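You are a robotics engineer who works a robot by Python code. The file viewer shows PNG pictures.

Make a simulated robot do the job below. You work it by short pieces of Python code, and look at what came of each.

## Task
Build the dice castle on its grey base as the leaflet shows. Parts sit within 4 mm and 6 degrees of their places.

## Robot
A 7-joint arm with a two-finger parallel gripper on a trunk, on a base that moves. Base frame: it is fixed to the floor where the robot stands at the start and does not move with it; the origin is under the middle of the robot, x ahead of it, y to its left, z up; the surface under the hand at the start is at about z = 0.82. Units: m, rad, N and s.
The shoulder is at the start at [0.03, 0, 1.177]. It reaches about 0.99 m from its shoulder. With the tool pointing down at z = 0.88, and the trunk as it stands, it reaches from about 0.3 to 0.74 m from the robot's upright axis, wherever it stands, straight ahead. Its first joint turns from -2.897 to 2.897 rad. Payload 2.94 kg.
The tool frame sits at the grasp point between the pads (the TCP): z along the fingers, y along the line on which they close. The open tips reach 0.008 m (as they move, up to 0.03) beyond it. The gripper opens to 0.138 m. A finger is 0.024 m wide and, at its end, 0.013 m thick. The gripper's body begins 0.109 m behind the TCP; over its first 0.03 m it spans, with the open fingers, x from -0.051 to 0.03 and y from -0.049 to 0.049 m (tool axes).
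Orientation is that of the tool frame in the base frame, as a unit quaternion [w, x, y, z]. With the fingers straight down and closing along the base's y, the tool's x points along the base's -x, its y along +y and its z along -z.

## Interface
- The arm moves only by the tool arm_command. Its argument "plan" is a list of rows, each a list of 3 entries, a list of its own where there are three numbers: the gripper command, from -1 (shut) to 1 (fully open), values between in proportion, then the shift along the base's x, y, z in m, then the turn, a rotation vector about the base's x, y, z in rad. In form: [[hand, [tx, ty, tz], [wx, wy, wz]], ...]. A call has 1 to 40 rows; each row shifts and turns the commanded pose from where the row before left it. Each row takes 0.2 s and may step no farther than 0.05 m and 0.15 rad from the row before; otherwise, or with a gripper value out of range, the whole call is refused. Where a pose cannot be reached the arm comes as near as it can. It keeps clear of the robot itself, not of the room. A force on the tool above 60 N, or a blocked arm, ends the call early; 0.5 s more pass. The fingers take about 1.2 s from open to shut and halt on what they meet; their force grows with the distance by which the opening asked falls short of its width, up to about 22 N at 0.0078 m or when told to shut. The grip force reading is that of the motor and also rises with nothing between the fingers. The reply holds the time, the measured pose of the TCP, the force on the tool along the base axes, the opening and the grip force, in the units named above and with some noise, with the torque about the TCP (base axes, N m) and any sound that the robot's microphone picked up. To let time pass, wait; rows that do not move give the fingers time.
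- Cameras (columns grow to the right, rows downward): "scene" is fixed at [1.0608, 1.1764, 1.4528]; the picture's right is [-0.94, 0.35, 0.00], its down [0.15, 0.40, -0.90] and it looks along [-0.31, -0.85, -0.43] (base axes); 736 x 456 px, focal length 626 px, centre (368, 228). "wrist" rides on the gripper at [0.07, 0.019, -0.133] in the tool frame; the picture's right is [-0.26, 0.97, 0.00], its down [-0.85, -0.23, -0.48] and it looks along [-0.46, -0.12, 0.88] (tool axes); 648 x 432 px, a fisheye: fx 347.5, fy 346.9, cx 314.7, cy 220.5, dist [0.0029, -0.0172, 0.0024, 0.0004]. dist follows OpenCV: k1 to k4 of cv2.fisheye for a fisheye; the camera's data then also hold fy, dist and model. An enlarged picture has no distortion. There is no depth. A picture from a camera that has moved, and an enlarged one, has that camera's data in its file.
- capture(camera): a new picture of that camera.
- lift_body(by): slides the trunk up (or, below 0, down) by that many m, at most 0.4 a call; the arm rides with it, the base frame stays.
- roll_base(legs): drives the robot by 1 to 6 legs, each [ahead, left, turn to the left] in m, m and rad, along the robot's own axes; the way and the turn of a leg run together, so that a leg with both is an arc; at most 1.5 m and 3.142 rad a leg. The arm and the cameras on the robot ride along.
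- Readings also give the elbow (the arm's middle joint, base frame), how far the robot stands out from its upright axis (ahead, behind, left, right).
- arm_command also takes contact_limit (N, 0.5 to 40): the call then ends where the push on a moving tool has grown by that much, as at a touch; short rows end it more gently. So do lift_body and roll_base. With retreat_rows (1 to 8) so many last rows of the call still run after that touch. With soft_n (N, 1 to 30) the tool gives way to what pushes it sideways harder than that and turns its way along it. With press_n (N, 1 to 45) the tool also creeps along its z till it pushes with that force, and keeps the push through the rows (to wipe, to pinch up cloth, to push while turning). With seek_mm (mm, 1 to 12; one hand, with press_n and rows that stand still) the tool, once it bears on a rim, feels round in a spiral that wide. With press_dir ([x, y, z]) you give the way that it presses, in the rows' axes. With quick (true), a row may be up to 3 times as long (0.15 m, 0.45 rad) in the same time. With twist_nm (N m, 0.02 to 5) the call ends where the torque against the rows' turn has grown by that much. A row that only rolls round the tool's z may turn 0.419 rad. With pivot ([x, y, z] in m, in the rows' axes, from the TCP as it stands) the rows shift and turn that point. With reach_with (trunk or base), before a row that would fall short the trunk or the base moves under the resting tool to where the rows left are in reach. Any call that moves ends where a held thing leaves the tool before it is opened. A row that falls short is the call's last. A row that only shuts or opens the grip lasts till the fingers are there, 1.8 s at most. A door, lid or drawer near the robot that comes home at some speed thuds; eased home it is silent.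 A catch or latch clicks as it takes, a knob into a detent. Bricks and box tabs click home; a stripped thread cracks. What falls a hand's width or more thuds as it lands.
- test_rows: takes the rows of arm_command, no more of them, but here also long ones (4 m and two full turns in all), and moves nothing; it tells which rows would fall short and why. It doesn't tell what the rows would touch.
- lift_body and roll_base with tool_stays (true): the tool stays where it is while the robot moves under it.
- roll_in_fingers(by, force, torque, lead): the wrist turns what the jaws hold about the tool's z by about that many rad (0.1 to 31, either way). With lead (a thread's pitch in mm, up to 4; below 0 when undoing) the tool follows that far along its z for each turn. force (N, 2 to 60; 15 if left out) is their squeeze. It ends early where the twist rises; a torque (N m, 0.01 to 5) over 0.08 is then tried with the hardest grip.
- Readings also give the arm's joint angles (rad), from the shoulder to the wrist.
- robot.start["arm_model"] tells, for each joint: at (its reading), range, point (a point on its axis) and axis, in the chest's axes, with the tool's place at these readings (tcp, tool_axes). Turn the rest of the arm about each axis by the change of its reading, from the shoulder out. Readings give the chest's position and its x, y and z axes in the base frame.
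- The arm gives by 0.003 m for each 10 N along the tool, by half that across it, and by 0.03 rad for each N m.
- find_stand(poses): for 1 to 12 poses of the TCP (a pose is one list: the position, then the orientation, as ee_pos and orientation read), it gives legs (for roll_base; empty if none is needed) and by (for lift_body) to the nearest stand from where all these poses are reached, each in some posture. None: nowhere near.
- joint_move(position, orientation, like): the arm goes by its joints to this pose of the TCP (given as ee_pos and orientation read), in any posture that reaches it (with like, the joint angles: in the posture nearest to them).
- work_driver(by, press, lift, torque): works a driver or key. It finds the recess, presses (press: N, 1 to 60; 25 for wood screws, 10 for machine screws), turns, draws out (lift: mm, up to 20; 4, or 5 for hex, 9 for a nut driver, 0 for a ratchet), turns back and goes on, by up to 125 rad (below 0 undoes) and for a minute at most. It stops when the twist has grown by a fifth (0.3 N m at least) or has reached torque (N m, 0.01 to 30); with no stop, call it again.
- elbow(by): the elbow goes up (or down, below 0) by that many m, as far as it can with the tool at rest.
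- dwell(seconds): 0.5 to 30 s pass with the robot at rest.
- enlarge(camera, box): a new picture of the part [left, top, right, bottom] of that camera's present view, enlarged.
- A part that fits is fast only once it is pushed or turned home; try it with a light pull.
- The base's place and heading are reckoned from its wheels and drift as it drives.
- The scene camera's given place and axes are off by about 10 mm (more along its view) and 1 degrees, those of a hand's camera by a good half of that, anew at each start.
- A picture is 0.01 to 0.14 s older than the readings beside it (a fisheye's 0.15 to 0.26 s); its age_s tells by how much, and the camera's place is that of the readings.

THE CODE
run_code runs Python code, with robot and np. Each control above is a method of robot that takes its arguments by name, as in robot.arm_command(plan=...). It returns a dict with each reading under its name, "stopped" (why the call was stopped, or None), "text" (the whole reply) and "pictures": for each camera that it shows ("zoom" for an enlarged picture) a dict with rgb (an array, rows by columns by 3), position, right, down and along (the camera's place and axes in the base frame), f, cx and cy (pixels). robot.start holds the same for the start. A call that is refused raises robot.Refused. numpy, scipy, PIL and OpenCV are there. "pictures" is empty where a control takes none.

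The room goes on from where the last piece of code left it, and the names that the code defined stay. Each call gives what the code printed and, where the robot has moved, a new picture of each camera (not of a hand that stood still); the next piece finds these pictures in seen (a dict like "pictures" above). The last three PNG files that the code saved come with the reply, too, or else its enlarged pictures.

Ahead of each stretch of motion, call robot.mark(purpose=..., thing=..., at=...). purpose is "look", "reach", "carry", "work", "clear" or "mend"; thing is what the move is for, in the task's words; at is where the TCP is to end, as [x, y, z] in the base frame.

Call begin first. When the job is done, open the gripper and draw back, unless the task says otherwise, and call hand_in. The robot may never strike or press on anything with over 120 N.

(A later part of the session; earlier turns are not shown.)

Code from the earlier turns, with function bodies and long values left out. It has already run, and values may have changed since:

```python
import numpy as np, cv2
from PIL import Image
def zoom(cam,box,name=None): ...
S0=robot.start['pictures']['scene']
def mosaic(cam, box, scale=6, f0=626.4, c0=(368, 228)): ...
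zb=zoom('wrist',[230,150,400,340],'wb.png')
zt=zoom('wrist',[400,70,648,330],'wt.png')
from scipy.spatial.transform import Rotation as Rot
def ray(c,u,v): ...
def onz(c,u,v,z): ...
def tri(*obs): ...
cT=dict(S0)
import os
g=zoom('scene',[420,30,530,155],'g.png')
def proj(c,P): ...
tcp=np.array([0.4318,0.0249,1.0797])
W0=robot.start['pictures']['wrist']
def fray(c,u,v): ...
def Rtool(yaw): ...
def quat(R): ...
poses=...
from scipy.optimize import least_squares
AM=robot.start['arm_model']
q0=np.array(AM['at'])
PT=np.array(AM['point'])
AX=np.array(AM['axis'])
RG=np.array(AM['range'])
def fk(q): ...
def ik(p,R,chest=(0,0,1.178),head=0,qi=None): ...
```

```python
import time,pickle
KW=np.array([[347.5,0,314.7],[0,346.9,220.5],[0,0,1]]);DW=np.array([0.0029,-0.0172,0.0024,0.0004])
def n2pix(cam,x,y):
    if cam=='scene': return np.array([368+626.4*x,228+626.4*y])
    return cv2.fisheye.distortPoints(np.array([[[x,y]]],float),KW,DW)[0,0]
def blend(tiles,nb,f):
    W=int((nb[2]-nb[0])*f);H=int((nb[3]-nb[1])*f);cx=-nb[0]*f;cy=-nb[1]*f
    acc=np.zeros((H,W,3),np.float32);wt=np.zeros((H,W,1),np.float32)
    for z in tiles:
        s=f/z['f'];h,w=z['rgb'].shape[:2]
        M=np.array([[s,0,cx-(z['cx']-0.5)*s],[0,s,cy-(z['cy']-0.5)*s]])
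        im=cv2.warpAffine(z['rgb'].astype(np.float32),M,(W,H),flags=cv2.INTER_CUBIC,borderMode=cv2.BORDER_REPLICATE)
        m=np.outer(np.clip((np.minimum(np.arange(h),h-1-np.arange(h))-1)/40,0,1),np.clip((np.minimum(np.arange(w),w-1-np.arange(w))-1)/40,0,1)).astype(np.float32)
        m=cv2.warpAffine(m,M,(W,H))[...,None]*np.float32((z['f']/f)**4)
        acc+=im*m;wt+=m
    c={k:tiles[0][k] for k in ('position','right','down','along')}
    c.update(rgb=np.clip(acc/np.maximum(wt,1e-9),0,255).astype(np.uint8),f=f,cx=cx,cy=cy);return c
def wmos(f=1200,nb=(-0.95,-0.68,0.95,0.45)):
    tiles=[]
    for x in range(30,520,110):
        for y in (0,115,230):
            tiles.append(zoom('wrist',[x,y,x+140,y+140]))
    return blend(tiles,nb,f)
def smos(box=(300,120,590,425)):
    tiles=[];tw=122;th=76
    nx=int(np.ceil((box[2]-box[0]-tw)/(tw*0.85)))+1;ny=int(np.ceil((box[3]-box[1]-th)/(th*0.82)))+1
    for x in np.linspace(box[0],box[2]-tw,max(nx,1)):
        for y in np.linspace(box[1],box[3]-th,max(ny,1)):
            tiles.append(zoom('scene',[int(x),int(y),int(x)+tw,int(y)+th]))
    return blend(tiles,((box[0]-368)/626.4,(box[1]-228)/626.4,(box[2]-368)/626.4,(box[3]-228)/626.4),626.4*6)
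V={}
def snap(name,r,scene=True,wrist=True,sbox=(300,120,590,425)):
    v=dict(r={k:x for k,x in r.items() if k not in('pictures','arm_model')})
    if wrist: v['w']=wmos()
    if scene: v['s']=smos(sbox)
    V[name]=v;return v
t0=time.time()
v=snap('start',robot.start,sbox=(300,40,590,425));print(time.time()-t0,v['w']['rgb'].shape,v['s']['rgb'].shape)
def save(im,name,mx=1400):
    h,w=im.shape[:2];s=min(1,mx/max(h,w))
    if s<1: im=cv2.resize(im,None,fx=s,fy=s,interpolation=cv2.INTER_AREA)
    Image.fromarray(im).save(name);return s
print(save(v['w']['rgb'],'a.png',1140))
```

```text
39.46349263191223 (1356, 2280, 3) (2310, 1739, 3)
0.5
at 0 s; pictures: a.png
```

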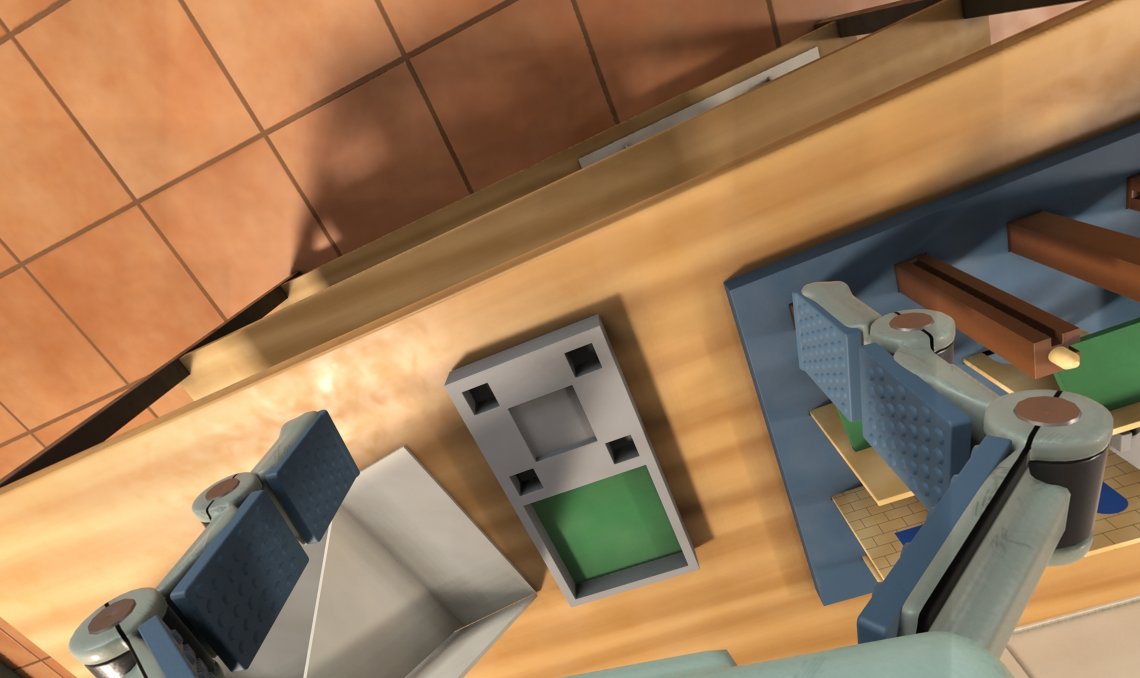

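```python
robot.mark(purpose='reach',thing='green ramp',at=[0.565,0.43,0.88])
r=robot.roll_base(legs=[[0.085,0.20,0.0]])
print(r['text'])
v=snap('stand',r,sbox=(300,40,590,425))
print({k:x for k,x in v['w'].items() if k!='rgb'})
print(save(v['w']['rgb'],'a.png',1900))
```

```text
t: 2.3
ee_pos: [0.519, 0.229, 1.0783]
orientation: [0.0, -0.001, 1.0, -0.001]
contact_force: [-0.5, 0.2, 0.2]
wrist_torque: [0.02, 0.03, 0.01]
opening: 0.1378
grasp_force: 0.0
joint angles: [0.007, 0.178, 0.077, 2.009, -0.017, 0.955, 0.079]
elbow: [0.2131, 0.2038, 1.5259]
trunk travel left (down, up): [-0.398, 0.056]
robot x, y, heading: [0.0879, 0.2023, 0.007]
stands out: [0.483, 0.283, 0.283, 0.283]
chest position: [0.0862, 0.2028, 1.1775]
chest axes: [[1.0, 0.001, -0.0004], [-0.001, 1.0, -0.0005], [0.0004, 0.0005, 1.0]]
{'position': array([0.4492, 0.2476, 1.2117]), 'right': array([ 0.2596,  0.9657, -0.0005]), 'down': array([ 0.8496, -0.2281,  0.4756]), 'along': array([ 0.4592, -0.1239, -0.8797]), 'f': 1200, 'cx': 1140.0, 'cy': 816.0000000000001}
0.8333333333333334
at 2 s; pictures: scene, wrist, a.png
```

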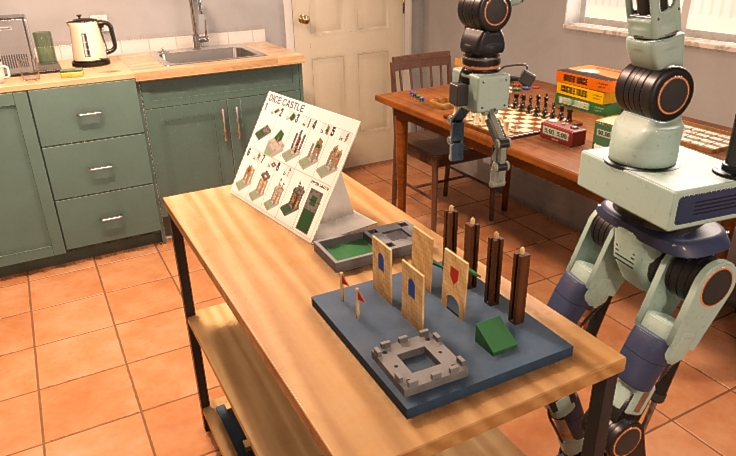

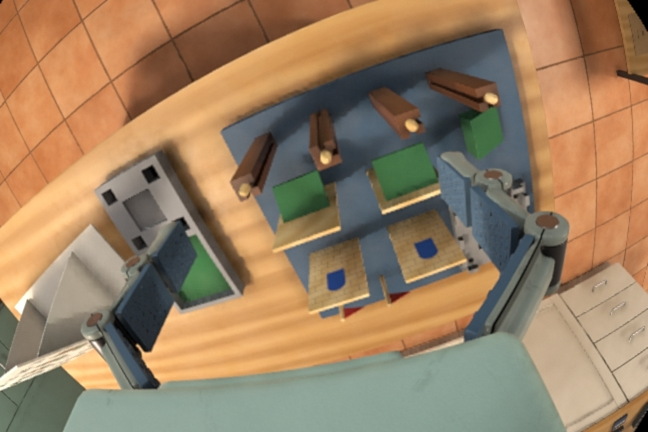

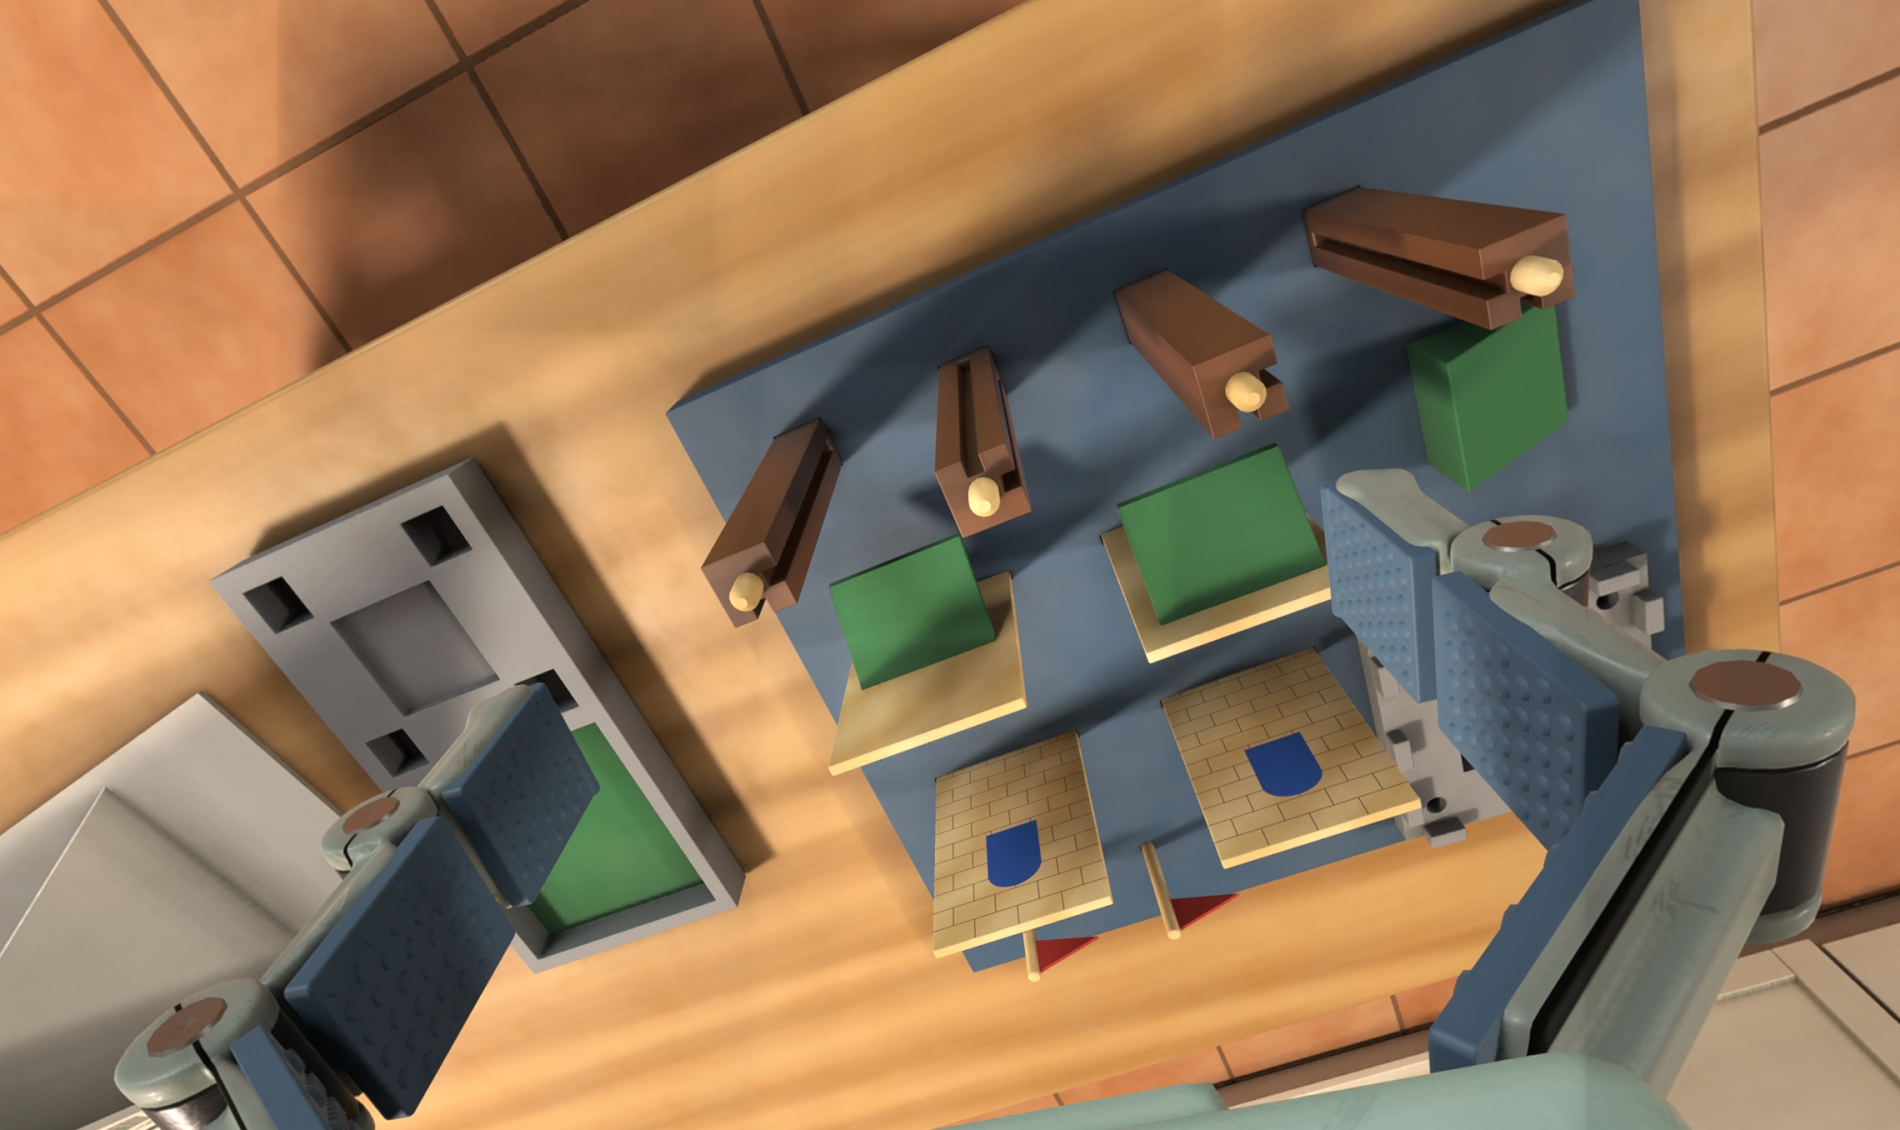

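```python
def camR(c): 
    M=np.stack([c['right'],c['down'],c['along']],1);return Rot.from_matrix(M).as_matrix()
def eeT(r):
    q=r['orientation'];return np.array(r['ee_pos'],float),Rot.from_quat([q[1],q[2],q[3],q[0]]).as_matrix()
for n in V:
    p,Rr=eeT(V[n]['r']);c=V[n]['w']
    print(n,Rr.T@(c['position']-p));print((Rr.T@camR(c)).T)
    a,B=fk(np.array(V[n]['r']['joint angles']));print('fk',a+V[n]['r']['chest position'],p, V[n]['r']['orientation'])
st=dict(B1=(210,580),B2=(450,473),B3=(738,906),B4=(534,973),R1=(331,623),R2=(430,580),R3=(499,679),R4=(406,715),T1=(667,413),T4=(973,972),bw1=(832,775),bw2=(1026,707),g1=(1151,662),s11=(936,957),s12=(1112,903),s21=(1227,868),s22=(1421,807),
p1a=(737,627),p1b=(796,602),p1c=(765,542),p2a=(963,537),p2b=(1030,511),p2c=(1005,444),p3a=(1215,438),p3b=(1288,410),p3c=(1270,336),p4a=(1491,329),p4b=(1573,297),p4c=(1565,214),rh1=(1469,490),rh2=(1448,363),rl1=(1567,423),f1=(1034,975),f2=(1174,933))
sc=dict(B1=(637,150),B3=(215,409),B4=(83,276),R1=(607,199),R4=(492,225),R3=(557,275),T4=(68,611),T2=(1641,907),bw1=(678,187),bw2=(793,268),g1=(868,320),s11=(433,246),s12=(541,332),s21=(611,389),s22=(737,491),
p1a=(865,92),p1b=(900,111),p1c=(950,98),p2a=(991,168),p2b=(1029,190),p2c=(1080,175),p3a=(1129,254),p3b=(1171,277),p3c=(1224,262),p4a=(1282,347),p4b=(1328,373),p4c=(1384,357),rh1=(1057,772),rh2=(1199,725),rl1=(1162,950),f1=(249,467),f2=(343,561))
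s0=dict(B1=(87,193),B2=(377,80),B3=(564,537),B4=(325,607),R1=(206,237),R2=(327,193),R3=(373,296),R4=(259,335))
s0t=dict(T2=(483,105),T4=(78,530),T1=(5,287))
def nrm(c,p,s=1): return np.array([(p[0]/s-c['cx'])/c['f'],(p[1]/s-c['cy'])/c['f']])
OBS=[('stand',k,nrm(V['stand']['w'],p,1900/2280)) for k,p in st.items()]+[('scene',k,nrm(cT,p)) for k,p in sc.items()]+[('start',k,nrm(zb,p)) for k,p in s0.items()]+[('start',k,nrm(zt,p)) for k,p in s0t.items()]
names=sorted({o[1] for o in OBS})
MT=np.array([0.07,0.0188,-0.133]);MR=np.diag([-1.,1,-1])@camR(V['stand']['w'])
def cams(x):
    o={'scene':(S0['position']+x[:3],Rot.from_rotvec(x[3:6]).as_matrix()@camR(S0))}
    for i,n in enumerate(['start','stand']):
        p,Rr=eeT(V[n]['r']);p=p+x[12+6*i:15+6*i];Rr=Rot.from_rotvec(x[15+6*i:18+6*i]).as_matrix()@Rr
        o[n]=(p+Rr@(MT+x[6:9]),Rr@Rot.from_rotvec(x[9:12]).as_matrix()@MR)
    return o
def res(x):
    C=cams(x);Pn=dict(zip(names,x[24:].reshape(-1,3)));o=[]
    for v_,k,u in OBS:
        q=C[v_][1].T@(Pn[k]-C[v_][0]);o+=list((q[:2]/q[2]-u)/(0.0004 if v_=='scene' else 0.0015))
    o+=list(x[:24]/np.array([.01]*3+[.017]*3+[.005]*3+[.01]*3+[.003,.003,.0005,.002,.002,.005]+[.0005]*3+[.002]*3))
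    for grp in (['B1','B2','B3','B4','R1','R2','R3','R4'],['T1','T2','T4'],[n for n in names if n[0]=='p']):
        zz=np.array([Pn[k][2] for k in grp]);o+=list((zz-zz.mean())/0.0003)
    return np.array(o)
x0=np.r_[np.zeros(24),np.tile([0.6,0.2,0.88],len(names))]
sol=least_squares(res,x0,loss='soft_l1');print(sol.cost,sol.x[:24].reshape(-1,3))
P0=dict(zip(names,sol.x[24:].reshape(-1,3)))
for k in names: print(k,P0[k])
```

```text
start [ 0.0689  0.0215 -0.1322]
[[-0.2651  0.9642 -0.0009]
 [-0.8478 -0.2335 -0.4762]
 [-0.4594 -0.1255  0.8793]]
fk [0.4326 0.0254 1.0795] [0.4314 0.0246 1.0798] [0.0, -0.001, 1.0, 0.0]
stand [ 0.0698  0.0185 -0.1334]
[[-0.2615  0.9652 -0.0014]
 [-0.8491 -0.2308 -0.4751]
 [-0.4589 -0.1231  0.8799]]
fk [0.5181 0.228  1.0796] [0.519  0.229  1.0783] [0.0, -0.001, 1.0, -0.001]
13.30648711052945 [[ 0.0071  0.0021 -0.0108]
 [-0.016  -0.016   0.0094]
 [ 0.0015 -0.0005 -0.002 ]
 [-0.0001 -0.0057  0.0025]
 [ 0.0026  0.0009 -0.    ]
 [-0.0008 -0.0001 -0.0013]
 [-0.0001 -0.      0.0001]
 [ 0.0009 -0.0001  0.0001]]
B1 [ 0.5261 -0.0945  0.8263]
B2 [0.5104 0.0249 0.8264]
B3 [0.75   0.055  0.8264]
B4 [ 0.765  -0.0644  0.8265]
R1 [ 0.5561 -0.0559  0.8264]
R2 [ 0.5498 -0.0052  0.8265]
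R3 [0.5997 0.0008 0.8265]
R4 [ 0.6062 -0.0492  0.8264]
T1 [0.5114 0.1147 0.8193]
T2 [0.4646 0.4744 0.8195]
T4 [0.8311 0.1569 0.8194]
bw1 [0.6203 0.1597 0.9336]
bw2 [0.6114 0.2286 0.9336]
f1 [0.7799 0.1969 0.8816]
f2 [0.7714 0.2619 0.8815]
g1 [0.6059 0.2703 0.9337]
p1a [0.5519 0.1559 0.9545]
p1b [0.5487 0.1749 0.9545]
p1c [0.5294 0.1726 0.9546]
p2a [0.5422 0.2255 0.9545]
p2b [0.5396 0.2449 0.9545]
p2c [0.5202 0.2424 0.9546]
p3a [0.5331 0.2958 0.9543]
p3b [0.5304 0.3149 0.9545]
p3c [0.5109 0.3124 0.9546]
p4a [0.5237 0.3656 0.9543]
p4b [0.521  0.3848 0.9545]
p4c [0.5014 0.3824 0.9545]
rh1 [0.6098 0.4025 0.855 ]
rh2 [0.5608 0.3962 0.8551]
rl1 [0.6037 0.452  0.8268]
s11 [0.7091 0.1713 0.9334]
s12 [0.6999 0.2403 0.9336]
s21 [0.6947 0.2826 0.9338]
s22 [0.6855 0.3506 0.9334]
at 2 s; pictures: none, as the robot has not moved
```

```python
from scipy.spatial.transform import Slerp
CMD=dict(p=np.array([0.5186,0.2285,1.079]),R=Rtool(0.05),o=0.138)
LOG=[]
def hcmd(o): return float(np.clip(o/0.069-1,-1,1))
def brief(r):
    p,Rr=eeT(r);M=Rr@np.diag([-1.,1,-1]);yaw=np.degrees(np.arctan2(M[1,0],M[0,0]))
    return f"t={r['t']} ee={p} yaw={yaw:.2f} z_axis={Rr[:,2]} F={r['contact_force']} T={r['wrist_torque']} open={r['opening']} grip={r['grasp_force']} stopped={r['stopped']} | ee-cmd={(p-CMD['p'])*1000}"
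def mkplan(pts,R=None,o=None,vmax=0.04,wmax=0.135,rspan=(0,1),ospan=(0,1),rad=0.03,n=None,hold=0):
    P=[CMD['p']]+[np.array(p,float) for p in pts]
    path=[P[0]]
    for i in range(1,len(P)-1):
        a,b,c=P[i-1],P[i],P[i+1];rr=rad[i-1] if hasattr(rad,'__len__') else rad
        la=np.linalg.norm(b-a);lc=np.linalg.norm(c-b)
        u=b+(a-b)/la*min(rr,la*(0.5 if i>1 else 1));w=b+(c-b)/lc*min(rr,lc*(0.5 if i<len(P)-2 else 1))
        path+=[(1-t)**2*u+2*t*(1-t)*b+t*t*w for t in np.linspace(0,1,12)]
    path=np.array(path+[P[-1]]);s=np.r_[0,np.cumsum(np.linalg.norm(np.diff(path,axis=0),axis=1))]
    R=CMD['R'] if R is None else R;o=CMD['o'] if o is None else o
    rv=R if isinstance(R,np.ndarray) else (R*CMD['R'].inv()).as_rotvec()
    def ease(t,a=0.25):
        t=np.clip(t,0,1);v=1/(1-a)
        return np.where(t<a,v*t*t/(2*a),np.where(t>1-a,1-v*(1-t)**2/(2*a),v*(t-a/2)))
    u=np.linspace(0,1,600)
    fr=ease((u-rspan[0])/(rspan[1]-rspan[0]),0.12) if rspan!=(0,1) else u
    cost=np.r_[0,np.cumsum(np.maximum(np.diff(u)*s[-1]/vmax,np.diff(fr)*np.linalg.norm(rv)/wmax))]+u*1e-9
    N=n or max(2,int(np.ceil(cost[-1]+2)))
    uu=np.interp(ease(np.arange(N+1)/N,min(0.5,2/N))*cost[-1],cost,u)
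    pp=np.stack([np.interp(uu*s[-1],s,path[:,k]) for k in range(3)],1);ff=np.interp(uu,u,fr)
    oo=CMD['o']+(o-CMD['o'])*np.clip((uu-ospan[0])/(ospan[1]-ospan[0]),0,1)
    plan=[[hcmd(oo[i+1]),[float(x) for x in pp[i+1]-pp[i]],[float(x) for x in rv*(ff[i+1]-ff[i])]] for i in range(N)]
    plan+=[[hcmd(o),[0,0,0],[0,0,0]]]*hold
    return plan,dict(p=P[-1].copy(),R=Rot.from_rotvec(rv)*CMD['R'],o=o)
def go(pts,R=None,o=None,opts={},**k):
    global LAST
    plan,new=mkplan(pts,R,o,**k)
    assert len(plan)<=40,len(plan)
    r=robot.arm_command(plan=plan,**opts);CMD.update(new);LAST=r
    LOG.append((dict(CMD),{k:x for k,x in r.items() if k!='pictures'}))
    print(len(plan),'rows',brief(r))
    extra=[l for l in r['text'].split('\n') if l.split(':')[0] not in ('t','ee_pos','orientation','contact_force','wrist_torque','opening','grasp_force','joint angles','elbow','trunk travel left (down, up)','robot x, y, heading','stands out','chest position','chest axes')]
    if extra: print('  ',extra)
    return r
robot.mark(purpose='reach',thing='green ramp',at=[0.583,0.417,0.852])
r=go([[0.583,0.417,1.02]],Rtool(97.6),0.08,hold=1)
print(r['text'])
v=snap('ramp_hi',r,sbox=(300,40,590,425))
print({k:x for k,x in v['w'].items() if k!='rgb'})
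print(save(v['w']['rgb'],'a.png',1900))
```

```text
16 rows t=5.6 ee=[0.5837 0.4145 1.0197] yaw=97.70 z_axis=[ 0.0002 -0.0028 -1.    ] F=[0.8, -0.3, -0.4] T=[0.02, -0.01, -0.02] open=0.0808 grip=0.1 stopped=None | ee-cmd=[ 0.7 -2.5 -0.3]
   ["joints allow a turn about the tool's z of: [5.061, -2.443]"]
t: 5.6
ee_pos: [0.5837, 0.4145, 1.0197]
orientation: [0.001, 0.753, -0.658, 0.001]
contact_force: [0.8, -0.3, -0.4]
wrist_torque: [0.02, -0.01, -0.02]
opening: 0.0808
grasp_force: 0.1
joint angles: [-0.115, 0.562, 0.424, 1.679, -0.278, 0.958, -1.063]
elbow: [0.3325, 0.2389, 1.4662]
joints allow a turn about the tool's z of: [5.061, -2.443]
trunk travel left (down, up): [-0.398, 0.056]
robot x, y, heading: [0.0877, 0.202, 0.007]
stands out: [0.56, 0.283, 0.283, 0.283]
chest position: [0.0861, 0.2026, 1.1772]
chest axes: [[1.0, 0.001, 0.0], [-0.001, 1.0, 0.0], [0.0, 0.0, 1.0]]
{'position': array([0.5729, 0.3453, 1.1525]), 'right': array([-0.9916,  0.1299, -0.0035]), 'down': array([0.1128, 0.8738, 0.4731]), 'along': array([ 0.0645,  0.4688, -0.881 ]), 'f': 1200, 'cx': 1140.0, 'cy': 816.0000000000001}
0.8333333333333334
at 6 s; pictures: scene, wrist, a.png
```

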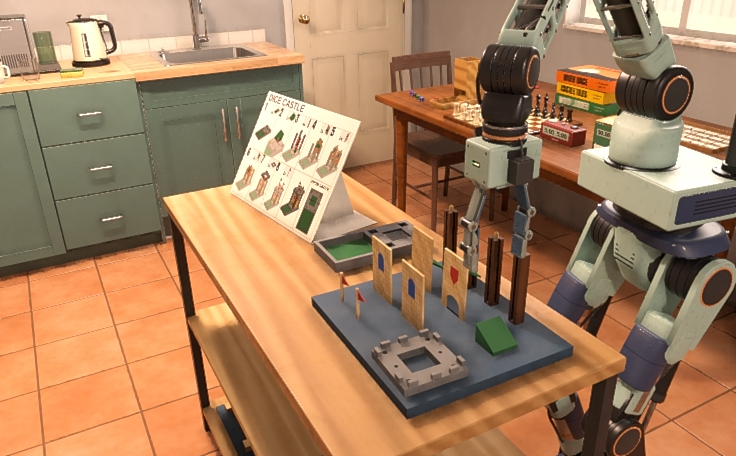

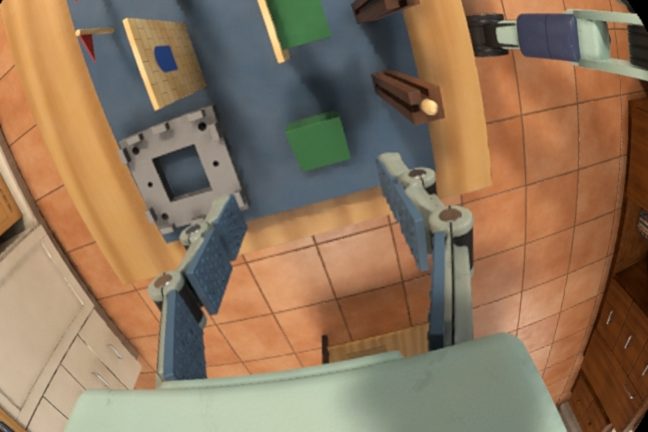

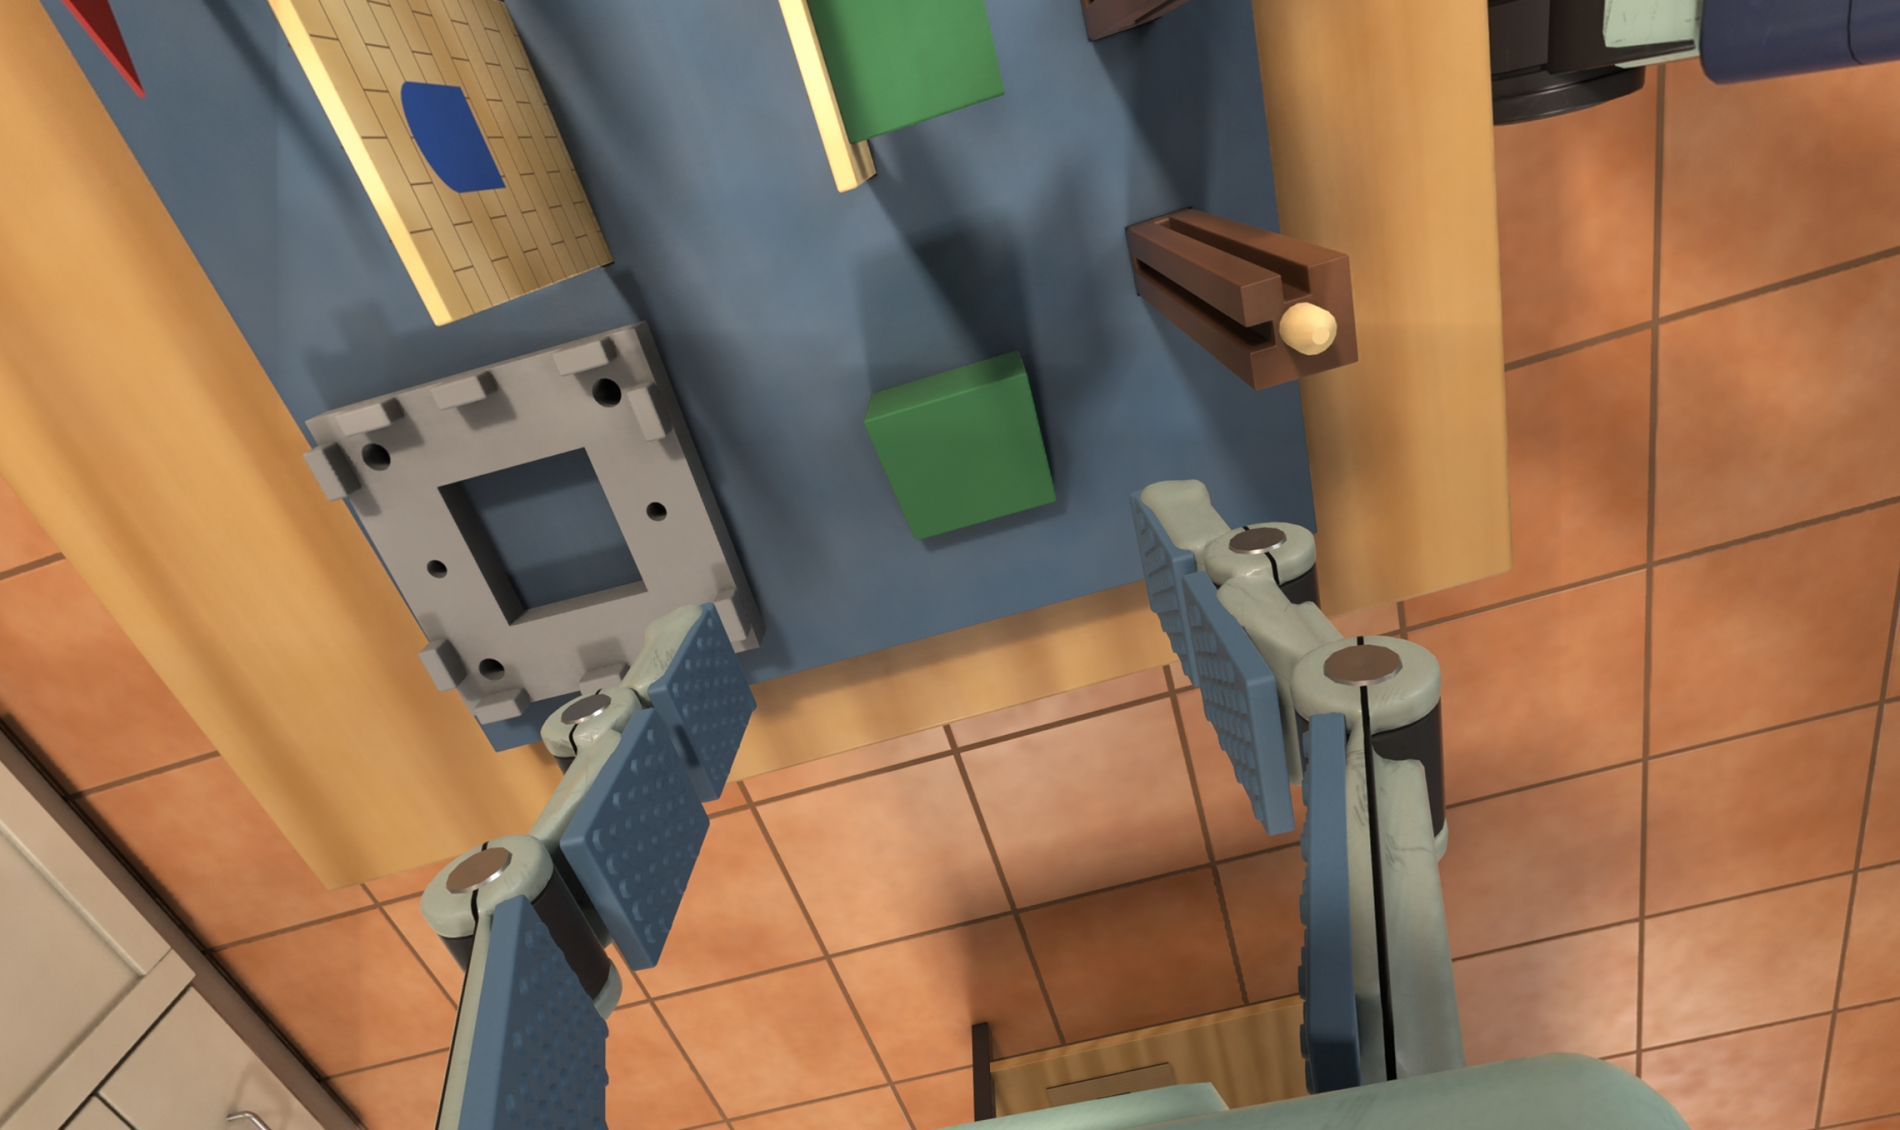

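```python
PAR={};PRI={}
def addp(n,v,s):
    v=np.atleast_1d(np.array(v,float));PAR[n]=v.copy();PRI[n]=(v.copy(),np.broadcast_to(np.array(s,float),v.shape).copy())
def rect(x0,x1,y0,y1,z):
    c=[(x0,y0,z),(x1,y0,z),(x1,y1,z),(x0,y1,z)];return [(c[i],c[(i+1)%4]) for i in range(4)]
def verts(pts,z0,z1): return [((x,y,z0),(x,y,z1)) for x,y in pts]
def circ(x,y,z,r,n=12):
    o=[]
    for t in np.arange(n)*2*np.pi/n:
        c,s=np.cos(t),np.sin(t);e=r*0.15
        o.append(((x+r*c+e*s,y+r*s-e*c,z),(x+r*c-e*s,y+r*s+e*c,z)))
    return o
def cyl(cl,r,z0,z1,x=0,y=0):
    d=np.array([cl[0]-x,cl[1]-y]);D=max(np.linalg.norm(d),r*1.01);d=d/D;k=r/D;n=np.array([-d[1],d[0]])*np.sqrt(1-k*k)
    return verts([np.array([x,y])+r*(d*k+n),np.array([x,y])+r*(d*k-n)],z0,z1)
def sh_base(d,cl):
    hb,xb,xf,a,s,rh,t0,t1,ti,H=d
    E=rect(-xb,xf,-hb,hb,0)+rect(-rh,rh,-rh,rh,0)+rect(t0,t1,-ti,ti,0)
    for i in(-1,1):
        for j in(-1,1): E+=rect(i*a-s,i*a+s,j*a-s,j*a+s,0)
    return E,[(-xb,xf,-hb,hb,-H,0)]
def sh_tray(d,cl):
    return rect(-d[0],d[0],-d[1],d[1],0),[(-d[0],d[0],-d[1],d[1],-0.02,0)]
def sh_post(d,cl):
    h,gw,gi,Lp,pr=d
    o=[(-h,-h),(h,-h),(h,-gw),(gi,-gw),(gi,gw),(h,gw),(h,h),(gw,h),(gw,gi),(-gw,gi),(-gw,h),(-h,h)]
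    E=[(o[i]+(0,),o[(i+1)%12]+(0,)) for i in range(12) if i not in(3,8)]+verts([o[i] for i in(0,1,2,5,6,7,10,11)],-0.128,0)+cyl(cl,pr,0.0005,0.007)
    if POSTFOOT: E+=rect(-h,h,-h,h,-Lp)
    return E,[(-h,h,-h,h,-Lp,0),(-.0025,.0025,-.0025,.0025,0,0.013)]
def sh_wall(d,cl):
    t,w,Lw=d
    E=rect(-t,t,-w,w,0)+verts([(t,w),(t,-w),(-t,w),(-t,-w)],-0.11,0)
    if WALLFOOT: E+=rect(-t,t,-w,w,-Lw)
    return E,[(-t,t,-w,w,-Lw,0)]
def sh_ramp(d,cl):
    hx,hy,h1,h0=d
    E=[((-hx,-hy,h1),(-hx,hy,h1)),((hx,-hy,h0),(hx,hy,h0)),((-hx,hy,h1),(hx,hy,h0)),((-hx,-hy,h1),(hx,-hy,h0))]+verts([(-hx,hy),(-hx,-hy)],0,h1)+rect(-hx,hx,-hy,hy,0)
    return E,[(-hx,-hx+2*hx*k,-hy,hy,0,h1+(h0-h1)*k) for k in np.linspace(0.04,1,14)]
def sh_crown(d,cl):
    h,hi,a,r1,b,r2,T_=d
    E=rect(-h,h,-h,h,0)+rect(-hi,hi,-hi,hi,0)+rect(-h,h,-h,h,-T_)+rect(-hi,hi,-hi,hi,-T_)
    B=[(-h,-hi,-h,h,-T_,0),(hi,h,-h,h,-T_,0),(-h,h,-h,-hi,-T_,0),(-h,h,hi,h,-T_,0)]
    for i in(-1,1):
        E+=circ(0,i*b,0,r2)
        for j in(-1,1): E+=circ(i*a,j*a,0,r1);B.append((j*.04-.011,j*.04+.011,i*.052-.005,i*.052+.005,0,.011))
        for j in(-1,0,1): B.append((i*.052-.005,i*.052+.005,j*.036-.014,j*.036+.014,0,.011))
    return E,B
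def sh_flag(d,cl):
    return cyl(cl,d[0],-0.058,-0.024)+cyl(cl,d[0],-0.024,-0.002),[(-.002,.002,-.002,.002,-0.07,0)]
POSTFOOT=False;WALLFOOT=False
SH=dict(base=sh_base,tray=sh_tray,post=sh_post,wall=sh_wall,ramp=sh_ramp,crown=sh_crown,flag=sh_flag)
addp('d_base',[.06,.06,.18,.04,.0108,.0253,.06,.172,.052,.026],.002)
addp('d_tray',[.161,.181],.003);addp('d_post',[.01,.003,.004,.15,.0035],.001);addp('d_wall',[.002,.035,.128],[.001,.001,.005])
addp('d_ramp',[.0245,.0245,.036,.007],.002);addp('d_crown',[.056,.025,.04,.0045,.04,.0035,.013],.002);addp('d_flag',[.003],.001)
addp('scene',np.zeros(6),[.01]*3+[.017]*3);addp('mount',np.zeros(6),[.005]*3+[.01]*3);addp('fs',[0,0],[.002,.002])
PAR['scene']=sol.x[:6].copy();PAR['mount']=sol.x[6:12].copy()
OBJ={}
def addobj(n,shape,pos,yaw,tilt=0.0003,held=False,sp=0.02):
    OBJ[n]=dict(shape=shape,held=held);addp('o_'+n,list(pos)+[0,0,np.radians(yaw)],[sp]*3+[tilt,tilt,0.1])
FL=np.diag([-1.,1,-1])
def rv2m(v): return cv2.Rodrigues(np.array(v,float))[0]
def toolT(vn):
    p,Rr=V[vn]['T'];x=PAR['v_'+vn];return p+x[:3],rv2m(x[3:])@Rr
def objT(n,vn=None):
    x=PAR['o_'+n];p=x[:3];R_=rv2m([x[3],x[4],0])@rv2m([0,0,x[5]])
    if OBJ[n]['held']:
        tp,tR=toolT(vn);tR=tR@FL;return tp+tR@p,tR@R_
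    return p,R_
RS0=camR(S0)
def camT(vn,k):
    if k=='s': x=PAR['scene'];return S0['position']+x[:3],rv2m(x[3:])@RS0
    p,Rr=toolT(vn);x=PAR['mount'];return p+Rr@(MT+x[:3]),Rr@rv2m(x[3:])@MR
def prj(vn,k,P):
    c=V[vn][k];p,R_=camT(vn,k);q=(np.atleast_2d(P)-p)@R_;f=c['f']*(1+PAR['fs'][0 if k=='s' else 1])
    return np.stack([c['cx']+f*q[:,0]/q[:,2],c['cy']+f*q[:,1]/q[:,2]],1)
def cray(vn,k,u,v_):
    c=V[vn][k];p,R_=camT(vn,k);f=c['f']*(1+PAR['fs'][0 if k=='s' else 1]);d=R_@np.array([(u-c['cx'])/f,(v_-c['cy'])/f,1]);return p,d/np.linalg.norm(d)
def conz(vn,k,u,v_,z):
    p,d=cray(vn,k,u,v_);return p+d*(z-p[2])/d[2]
def edgesW(n,vn,k):
    p,R_=objT(n,vn);cp,_=camT(vn,k);s=OBJ[n]['shape']
    E,B=SH[s](PAR['d_'+s],R_.T@(cp-p));return np.array(E,float)@R_.T+p
def occl(vn):
    o=[]
    for n in V[vn]['objs']:
        s=OBJ[n]['shape'];B=SH[s](PAR['d_'+s],np.ones(3))[1]+OBJ[n].get('extra',[]);o.append(objT(n,vn)+(np.array(B),))
    h=V[vn]['r']['opening']/2;tip=0.009 if h>0.065 else 0.031;B=[(-.052,.034,-.05,.05,-.3,-.104)]
    for s in(-1,1):
        B+=[(-.0135,.0135,*sorted([s*(h-.001),s*(h+.016)]),tip-.04,tip),(-.017,.017,*sorted([s*(h-.001),s*(h+.028)]),tip-.095,tip-.025),(-.017,.017,*sorted([s*min(h,.02),s*max(h+.028,.045)]),-.11,tip-.08)]
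    o.append(toolT(vn)+(np.array(B),));return o
def visible(P,cp,OC,eps=0.00025):
    vis=np.ones(len(P),bool)
    for p,R_,B in OC:
        a=(P-p)@R_;d=(cp-p)@R_-a;d=np.where(abs(d)<1e-9,1e-9,d)
        lo=B[:,0::2]+eps;hi=B[:,1::2]-eps
        t0=(lo[None]-a[:,None])/d[:,None];t1=(hi[None]-a[:,None])/d[:,None]
        tn=np.minimum(t0,t1).max(2);tf=np.maximum(t0,t1).min(2)
        vis&=~((tf>np.maximum(tn,0))&(tn<1)).any(1)
    return vis
def addview(vn,objs,sp=0.0006,sr=0.002):
    V[vn]['T']=eeT(V[vn]['r']);V[vn]['objs']=list(objs);addp('v_'+vn,np.zeros(6),np.r_[np.broadcast_to(sp,3),np.broadcast_to(sr,3)])
def samples(n,vn,k,OC,step=10):
    E=edgesW(n,vn,k);cp,cR=camT(vn,k);a=prj(vn,k,E[:,0]);b=prj(vn,k,E[:,1]);ln=np.linalg.norm(b-a,axis=1)
    I=[];Tt=[]
    for i,l in enumerate(ln):
        if min((E[i]-cp)@cR[:,2])<0.02: continue
        m=int(np.clip(l/step,1,30));I+=[i]*m;Tt+=list(0.08+0.84*(np.arange(m)+.5)/m)
    I=np.array(I,int);Tt=np.array(Tt)
    if not len(I): return I,Tt,np.zeros((0,2)),np.zeros((0,2))
    P=E[I,0]+(E[I,1]-E[I,0])*Tt[:,None];u=prj(vn,k,P);H,W=V[vn][k]['rgb'].shape[:2]
    ok=visible(P,cp,OC)&(u[:,0]>15)&(u[:,0]<W-15)&(u[:,1]>15)&(u[:,1]<H-15)
    t=((b-a)/np.maximum(ln,1e-9)[:,None])[I]
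    return I[ok],Tt[ok],u[ok],t[ok]
MEAS={}
def cams_of(vn): return [k for k in V[vn] if k in('w','s','z')]
def measure(vn,w,objs=None,ks=None):
    OC=occl(vn)
    for k in (ks or cams_of(vn)):
        im=V[vn][k]['rgb'].astype(np.float32)
        for n in (objs or V[vn]['objs']):
            MEAS.pop((vn,k,n),None)
            if (k,n) in V[vn].get('skip',[]): continue
            I,Tt,u,t=samples(n,vn,k,OC)
            if len(I)<3: continue
            nr=np.stack([-t[:,1],t[:,0]],1);ss=np.arange(-w-2,w+2.01,0.5);al=np.arange(-3,3.1,1.0)
            G=u[:,None,None]+nr[:,None,None]*ss[None,:,None,None]+t[:,None,None]*al[None,None,:,None]
            G=G.reshape(len(u),-1,2).astype(np.float32)
            pr=cv2.remap(im,G[...,0],G[...,1],cv2.INTER_CUBIC).reshape(len(u),len(ss),len(al),3).mean(2)
            gr=np.linalg.norm(pr[:,4:]-pr[:,:-4],axis=2)/2;s2=ss[2:-2]
            pk=(gr[:,1:-1]>=gr[:,:-2])&(gr[:,1:-1]>=gr[:,2:])
            sc_=np.sqrt(gr[:,1:-1])*pk*np.exp(-0.5*(s2[1:-1]/(w*0.8))**2);j=sc_.argmax(1)+1;ar=np.arange(len(u))
            g0,g1,g2=gr[ar,j-1],gr[ar,j],gr[ar,j+1];off=s2[j]+0.5*np.clip(0.5*(g0-g2)/np.minimum(g0-2*g1+g2,-1e-6),-1,1)
            ok=(g1>3.5)&(sc_.max(1)>0)
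            if ok.sum()>=3: MEAS[(vn,k,n)]=(I[ok],Tt[ok],(u+nr*off[:,None])[ok],nr[ok],np.clip(g1[ok]/12,0.3,1))
def bres(key):
    vn,k,n=key;I,Tt,u,nr,wt=MEAS[key];E=edgesW(n,vn,k)
    return ((prj(vn,k,E[I,0]+(E[I,1]-E[I,0])*Tt[:,None])-u)*nr).sum(1)
EXTRA={}  # name -> (param names, function giving whitened residuals)
def solve(free=None,keys=None,it=4,sig=1.5,c=0.8,verbose=True):
    global COV,IDX
    free=list(PAR) if free is None else free;IDX={};m=0
    for n in free: IDX[n]=np.arange(m,m+len(PAR[n]));m+=len(PAR[n])
    def jac(fn,ps):
        r0=fn();J=[];ix=[]
        for p in ps:
            if p not in IDX: continue
            for i in range(len(PAR[p])):
                PAR[p][i]+=1e-6;J.append((fn()-r0)/1e-6);PAR[p][i]-=1e-6
            ix+=list(IDX[p])
        return r0,np.array(J).T,np.array(ix,int)
    for _ in range(it):
        A=np.zeros((m,m));b=np.zeros(m);rr=[]
        for key in (keys or list(MEAS)):
            vn,k,n=key;ps=['o_'+n,'d_'+OBJ[n]['shape'],'fs']+(['scene'] if k=='s' else ['mount'])+(['v_'+vn] if k!='s' or OBJ[n]['held'] else [])
            if not any(p in IDX for p in ps): continue
            r0,J,ix=jac(lambda:bres(key),ps);wt=MEAS[key][4]/(1+(r0/c)**2)/sig**2;rr.append(r0)
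            A[np.ix_(ix,ix)]+=J.T@(J*wt[:,None]);b[ix]+=J.T@(wt*r0)
        for ps,fn in EXTRA.values():
            if not any(p in IDX for p in ps): continue
            r0,J,ix=jac(fn,ps);A[np.ix_(ix,ix)]+=J.T@J;b[ix]+=J.T@r0
        for n in free:
            A[IDX[n],IDX[n]]+=1/PRI[n][1]**2;b[IDX[n]]+=(PAR[n]-PRI[n][0])/PRI[n][1]**2
        dx=-np.linalg.solve(A,b)
        for n in free: PAR[n]+=dx[IDX[n]]
    COV=np.linalg.inv(A);rr=np.concatenate(rr)
    if verbose: print('n',len(rr),'median|r|',np.median(abs(rr)).round(3),'frac<1',(abs(rr)<1).mean().round(2))
def show(ns):
    for n in ns:
        x=PAR[n]*1000;sd=np.sqrt(np.diag(COV)[IDX[n]])*1000 if n in IDX else 0*x
        if n[:2]=='o_': x[3:]*=180/np.pi/1000;sd[3:]*=180/np.pi/1000
        print(n,x.round(2),'+-',sd.round(2))
def overlay(vn,k,name,box=None,objs=None,mx=1400,up=1,pad=40):
    im=V[vn][k]['rgb'];OC=occl(vn);S=[samples(n,vn,k,OC,5) for n in (objs or V[vn]['objs'])]
    if box is None:
        U=np.concatenate([s[2] for s in S]);box=[max(0,int(U[:,0].min()-pad)),max(0,int(U[:,1].min()-pad)),int(U[:,0].max()+pad),int(U[:,1].max()+pad)]
    im=im[box[1]:box[3],box[0]:box[2]];s=min(up,mx/max(im.shape[:2]));im=cv2.resize(im,None,fx=s,fy=s,interpolation=cv2.INTER_AREA if s<1 else cv2.INTER_CUBIC)
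    for _,_,u,t in S:
        for p in u: cv2.circle(im,tuple((((p-box[:2]+.5)*s-.5)*16).round().astype(int).tolist()),16,(0,255,255),-1,cv2.LINE_AA,4)
    if name: Image.fromarray(im).save(name);print(name,box,s)
    return im
ty=7.55
def rz(a): return rv2m([0,0,np.radians(a)])
addobj('base','base',(P0['R1']+P0['R3'])/2,7.2);addobj('tray','tray',(P0['T2']+P0['T4'])/2,ty)
for i,a in zip('1234',(0,90,0,-90)): addobj('p'+i,'post',(P0[f'p{i}a']+P0[f'p{i}c'])/2,ty+a,0.004)
addobj('bw','wall',(P0['bw1']+P0['bw2'])/2-[.002,0,0],ty,0.004);addobj('gw','wall',P0['g1']+rz(ty)@[-.002,.035,0],ty,0.004)
OBJ['bw']['extra']=[(-.002-.04*(k+1)/6,-.002-.04*k/6,-.028,.028,-.05-.025*(k+1)/6-.004,-.05-.025*k/6+.006) for k in range(6)]
OBJ['gw']['extra']=[(-.002-.04*(k+1)/6,-.002-.04*k/6,-.028,.028,-.015-.025*(k+1)/6-.004,-.015-.025*k/6+.003) for k in range(6)]
addobj('s1','wall',(P0['s11']+P0['s12'])/2-[.002,0,0],ty,0.004);addobj('s2','wall',(P0['s21']+P0['s22'])/2-[.002,0,0],ty,0.004)
addobj('ramp','ramp',[0.5822,0.4241,0.8194],ty+90)
addobj('f1','flag',P0['f1'],ty,0.01);addobj('f2','flag',P0['f2'],ty,0.01)
ALL=['base','tray','p1','p2','p3','p4','bw','gw','s1','s2','ramp','crown','f1','f2']
addview('start',ALL,[.004,.004,.0006],[.002,.002,.006]);addview('stand',ALL);addview('ramp_hi',ALL)
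PAR['v_start']=sol.x[12:18].copy();PAR['v_stand']=sol.x[18:24].copy()
cc=[conz('start','s',u,v_+155*6,0.8325) for u,v_ in [(579,959),(749,907),(848,1011),(674,1068)]];print(np.array(cc))
addobj('crown','crown',np.mean(cc,0),np.degrees(np.arctan2(*(cc[0]-cc[1]+cc[3]-cc[2])[1::-1]))+90)
for k_,p in dict(p4a=(1241,285),p4b=(1256,389),p4c=(1357,360),s22=(437,326),rh1=(864,421),rh2=(1026,373)).items(): print(k_,prj('ramp_hi','w',P0[k_])/1.2,p)
overlay('stand','w','a.png');overlay('ramp_hi','w','b.png');overlay('start','s','c.png');
```

```text
[[0.7549 0.4057 0.8325]
 [0.7026 0.4007 0.8325]
 [0.6976 0.4524 0.8325]
 [0.7497 0.4578 0.8325]]
p4a [[1242.8912  241.4516]] (1241, 285)
p4b [[1256.2606  347.1355]] (1256, 389)
p4c [[1360.7142  320.3097]] (1357, 360)
s22 [[423.2851 264.88  ]] (437, 326)
rh1 [[859.8097 386.737 ]] (864, 421)
rh2 [[1023.2532  342.3059]] (1026, 373)
a.png [237, 0, 2042, 1202] 0.775623268698061
b.png [51, 0, 1672, 827] 0.863664404688464
c.png [57, 969, 1597, 2214] 0.9090909090909091
at 6 s; pictures: a.png, b.png, c.png
```

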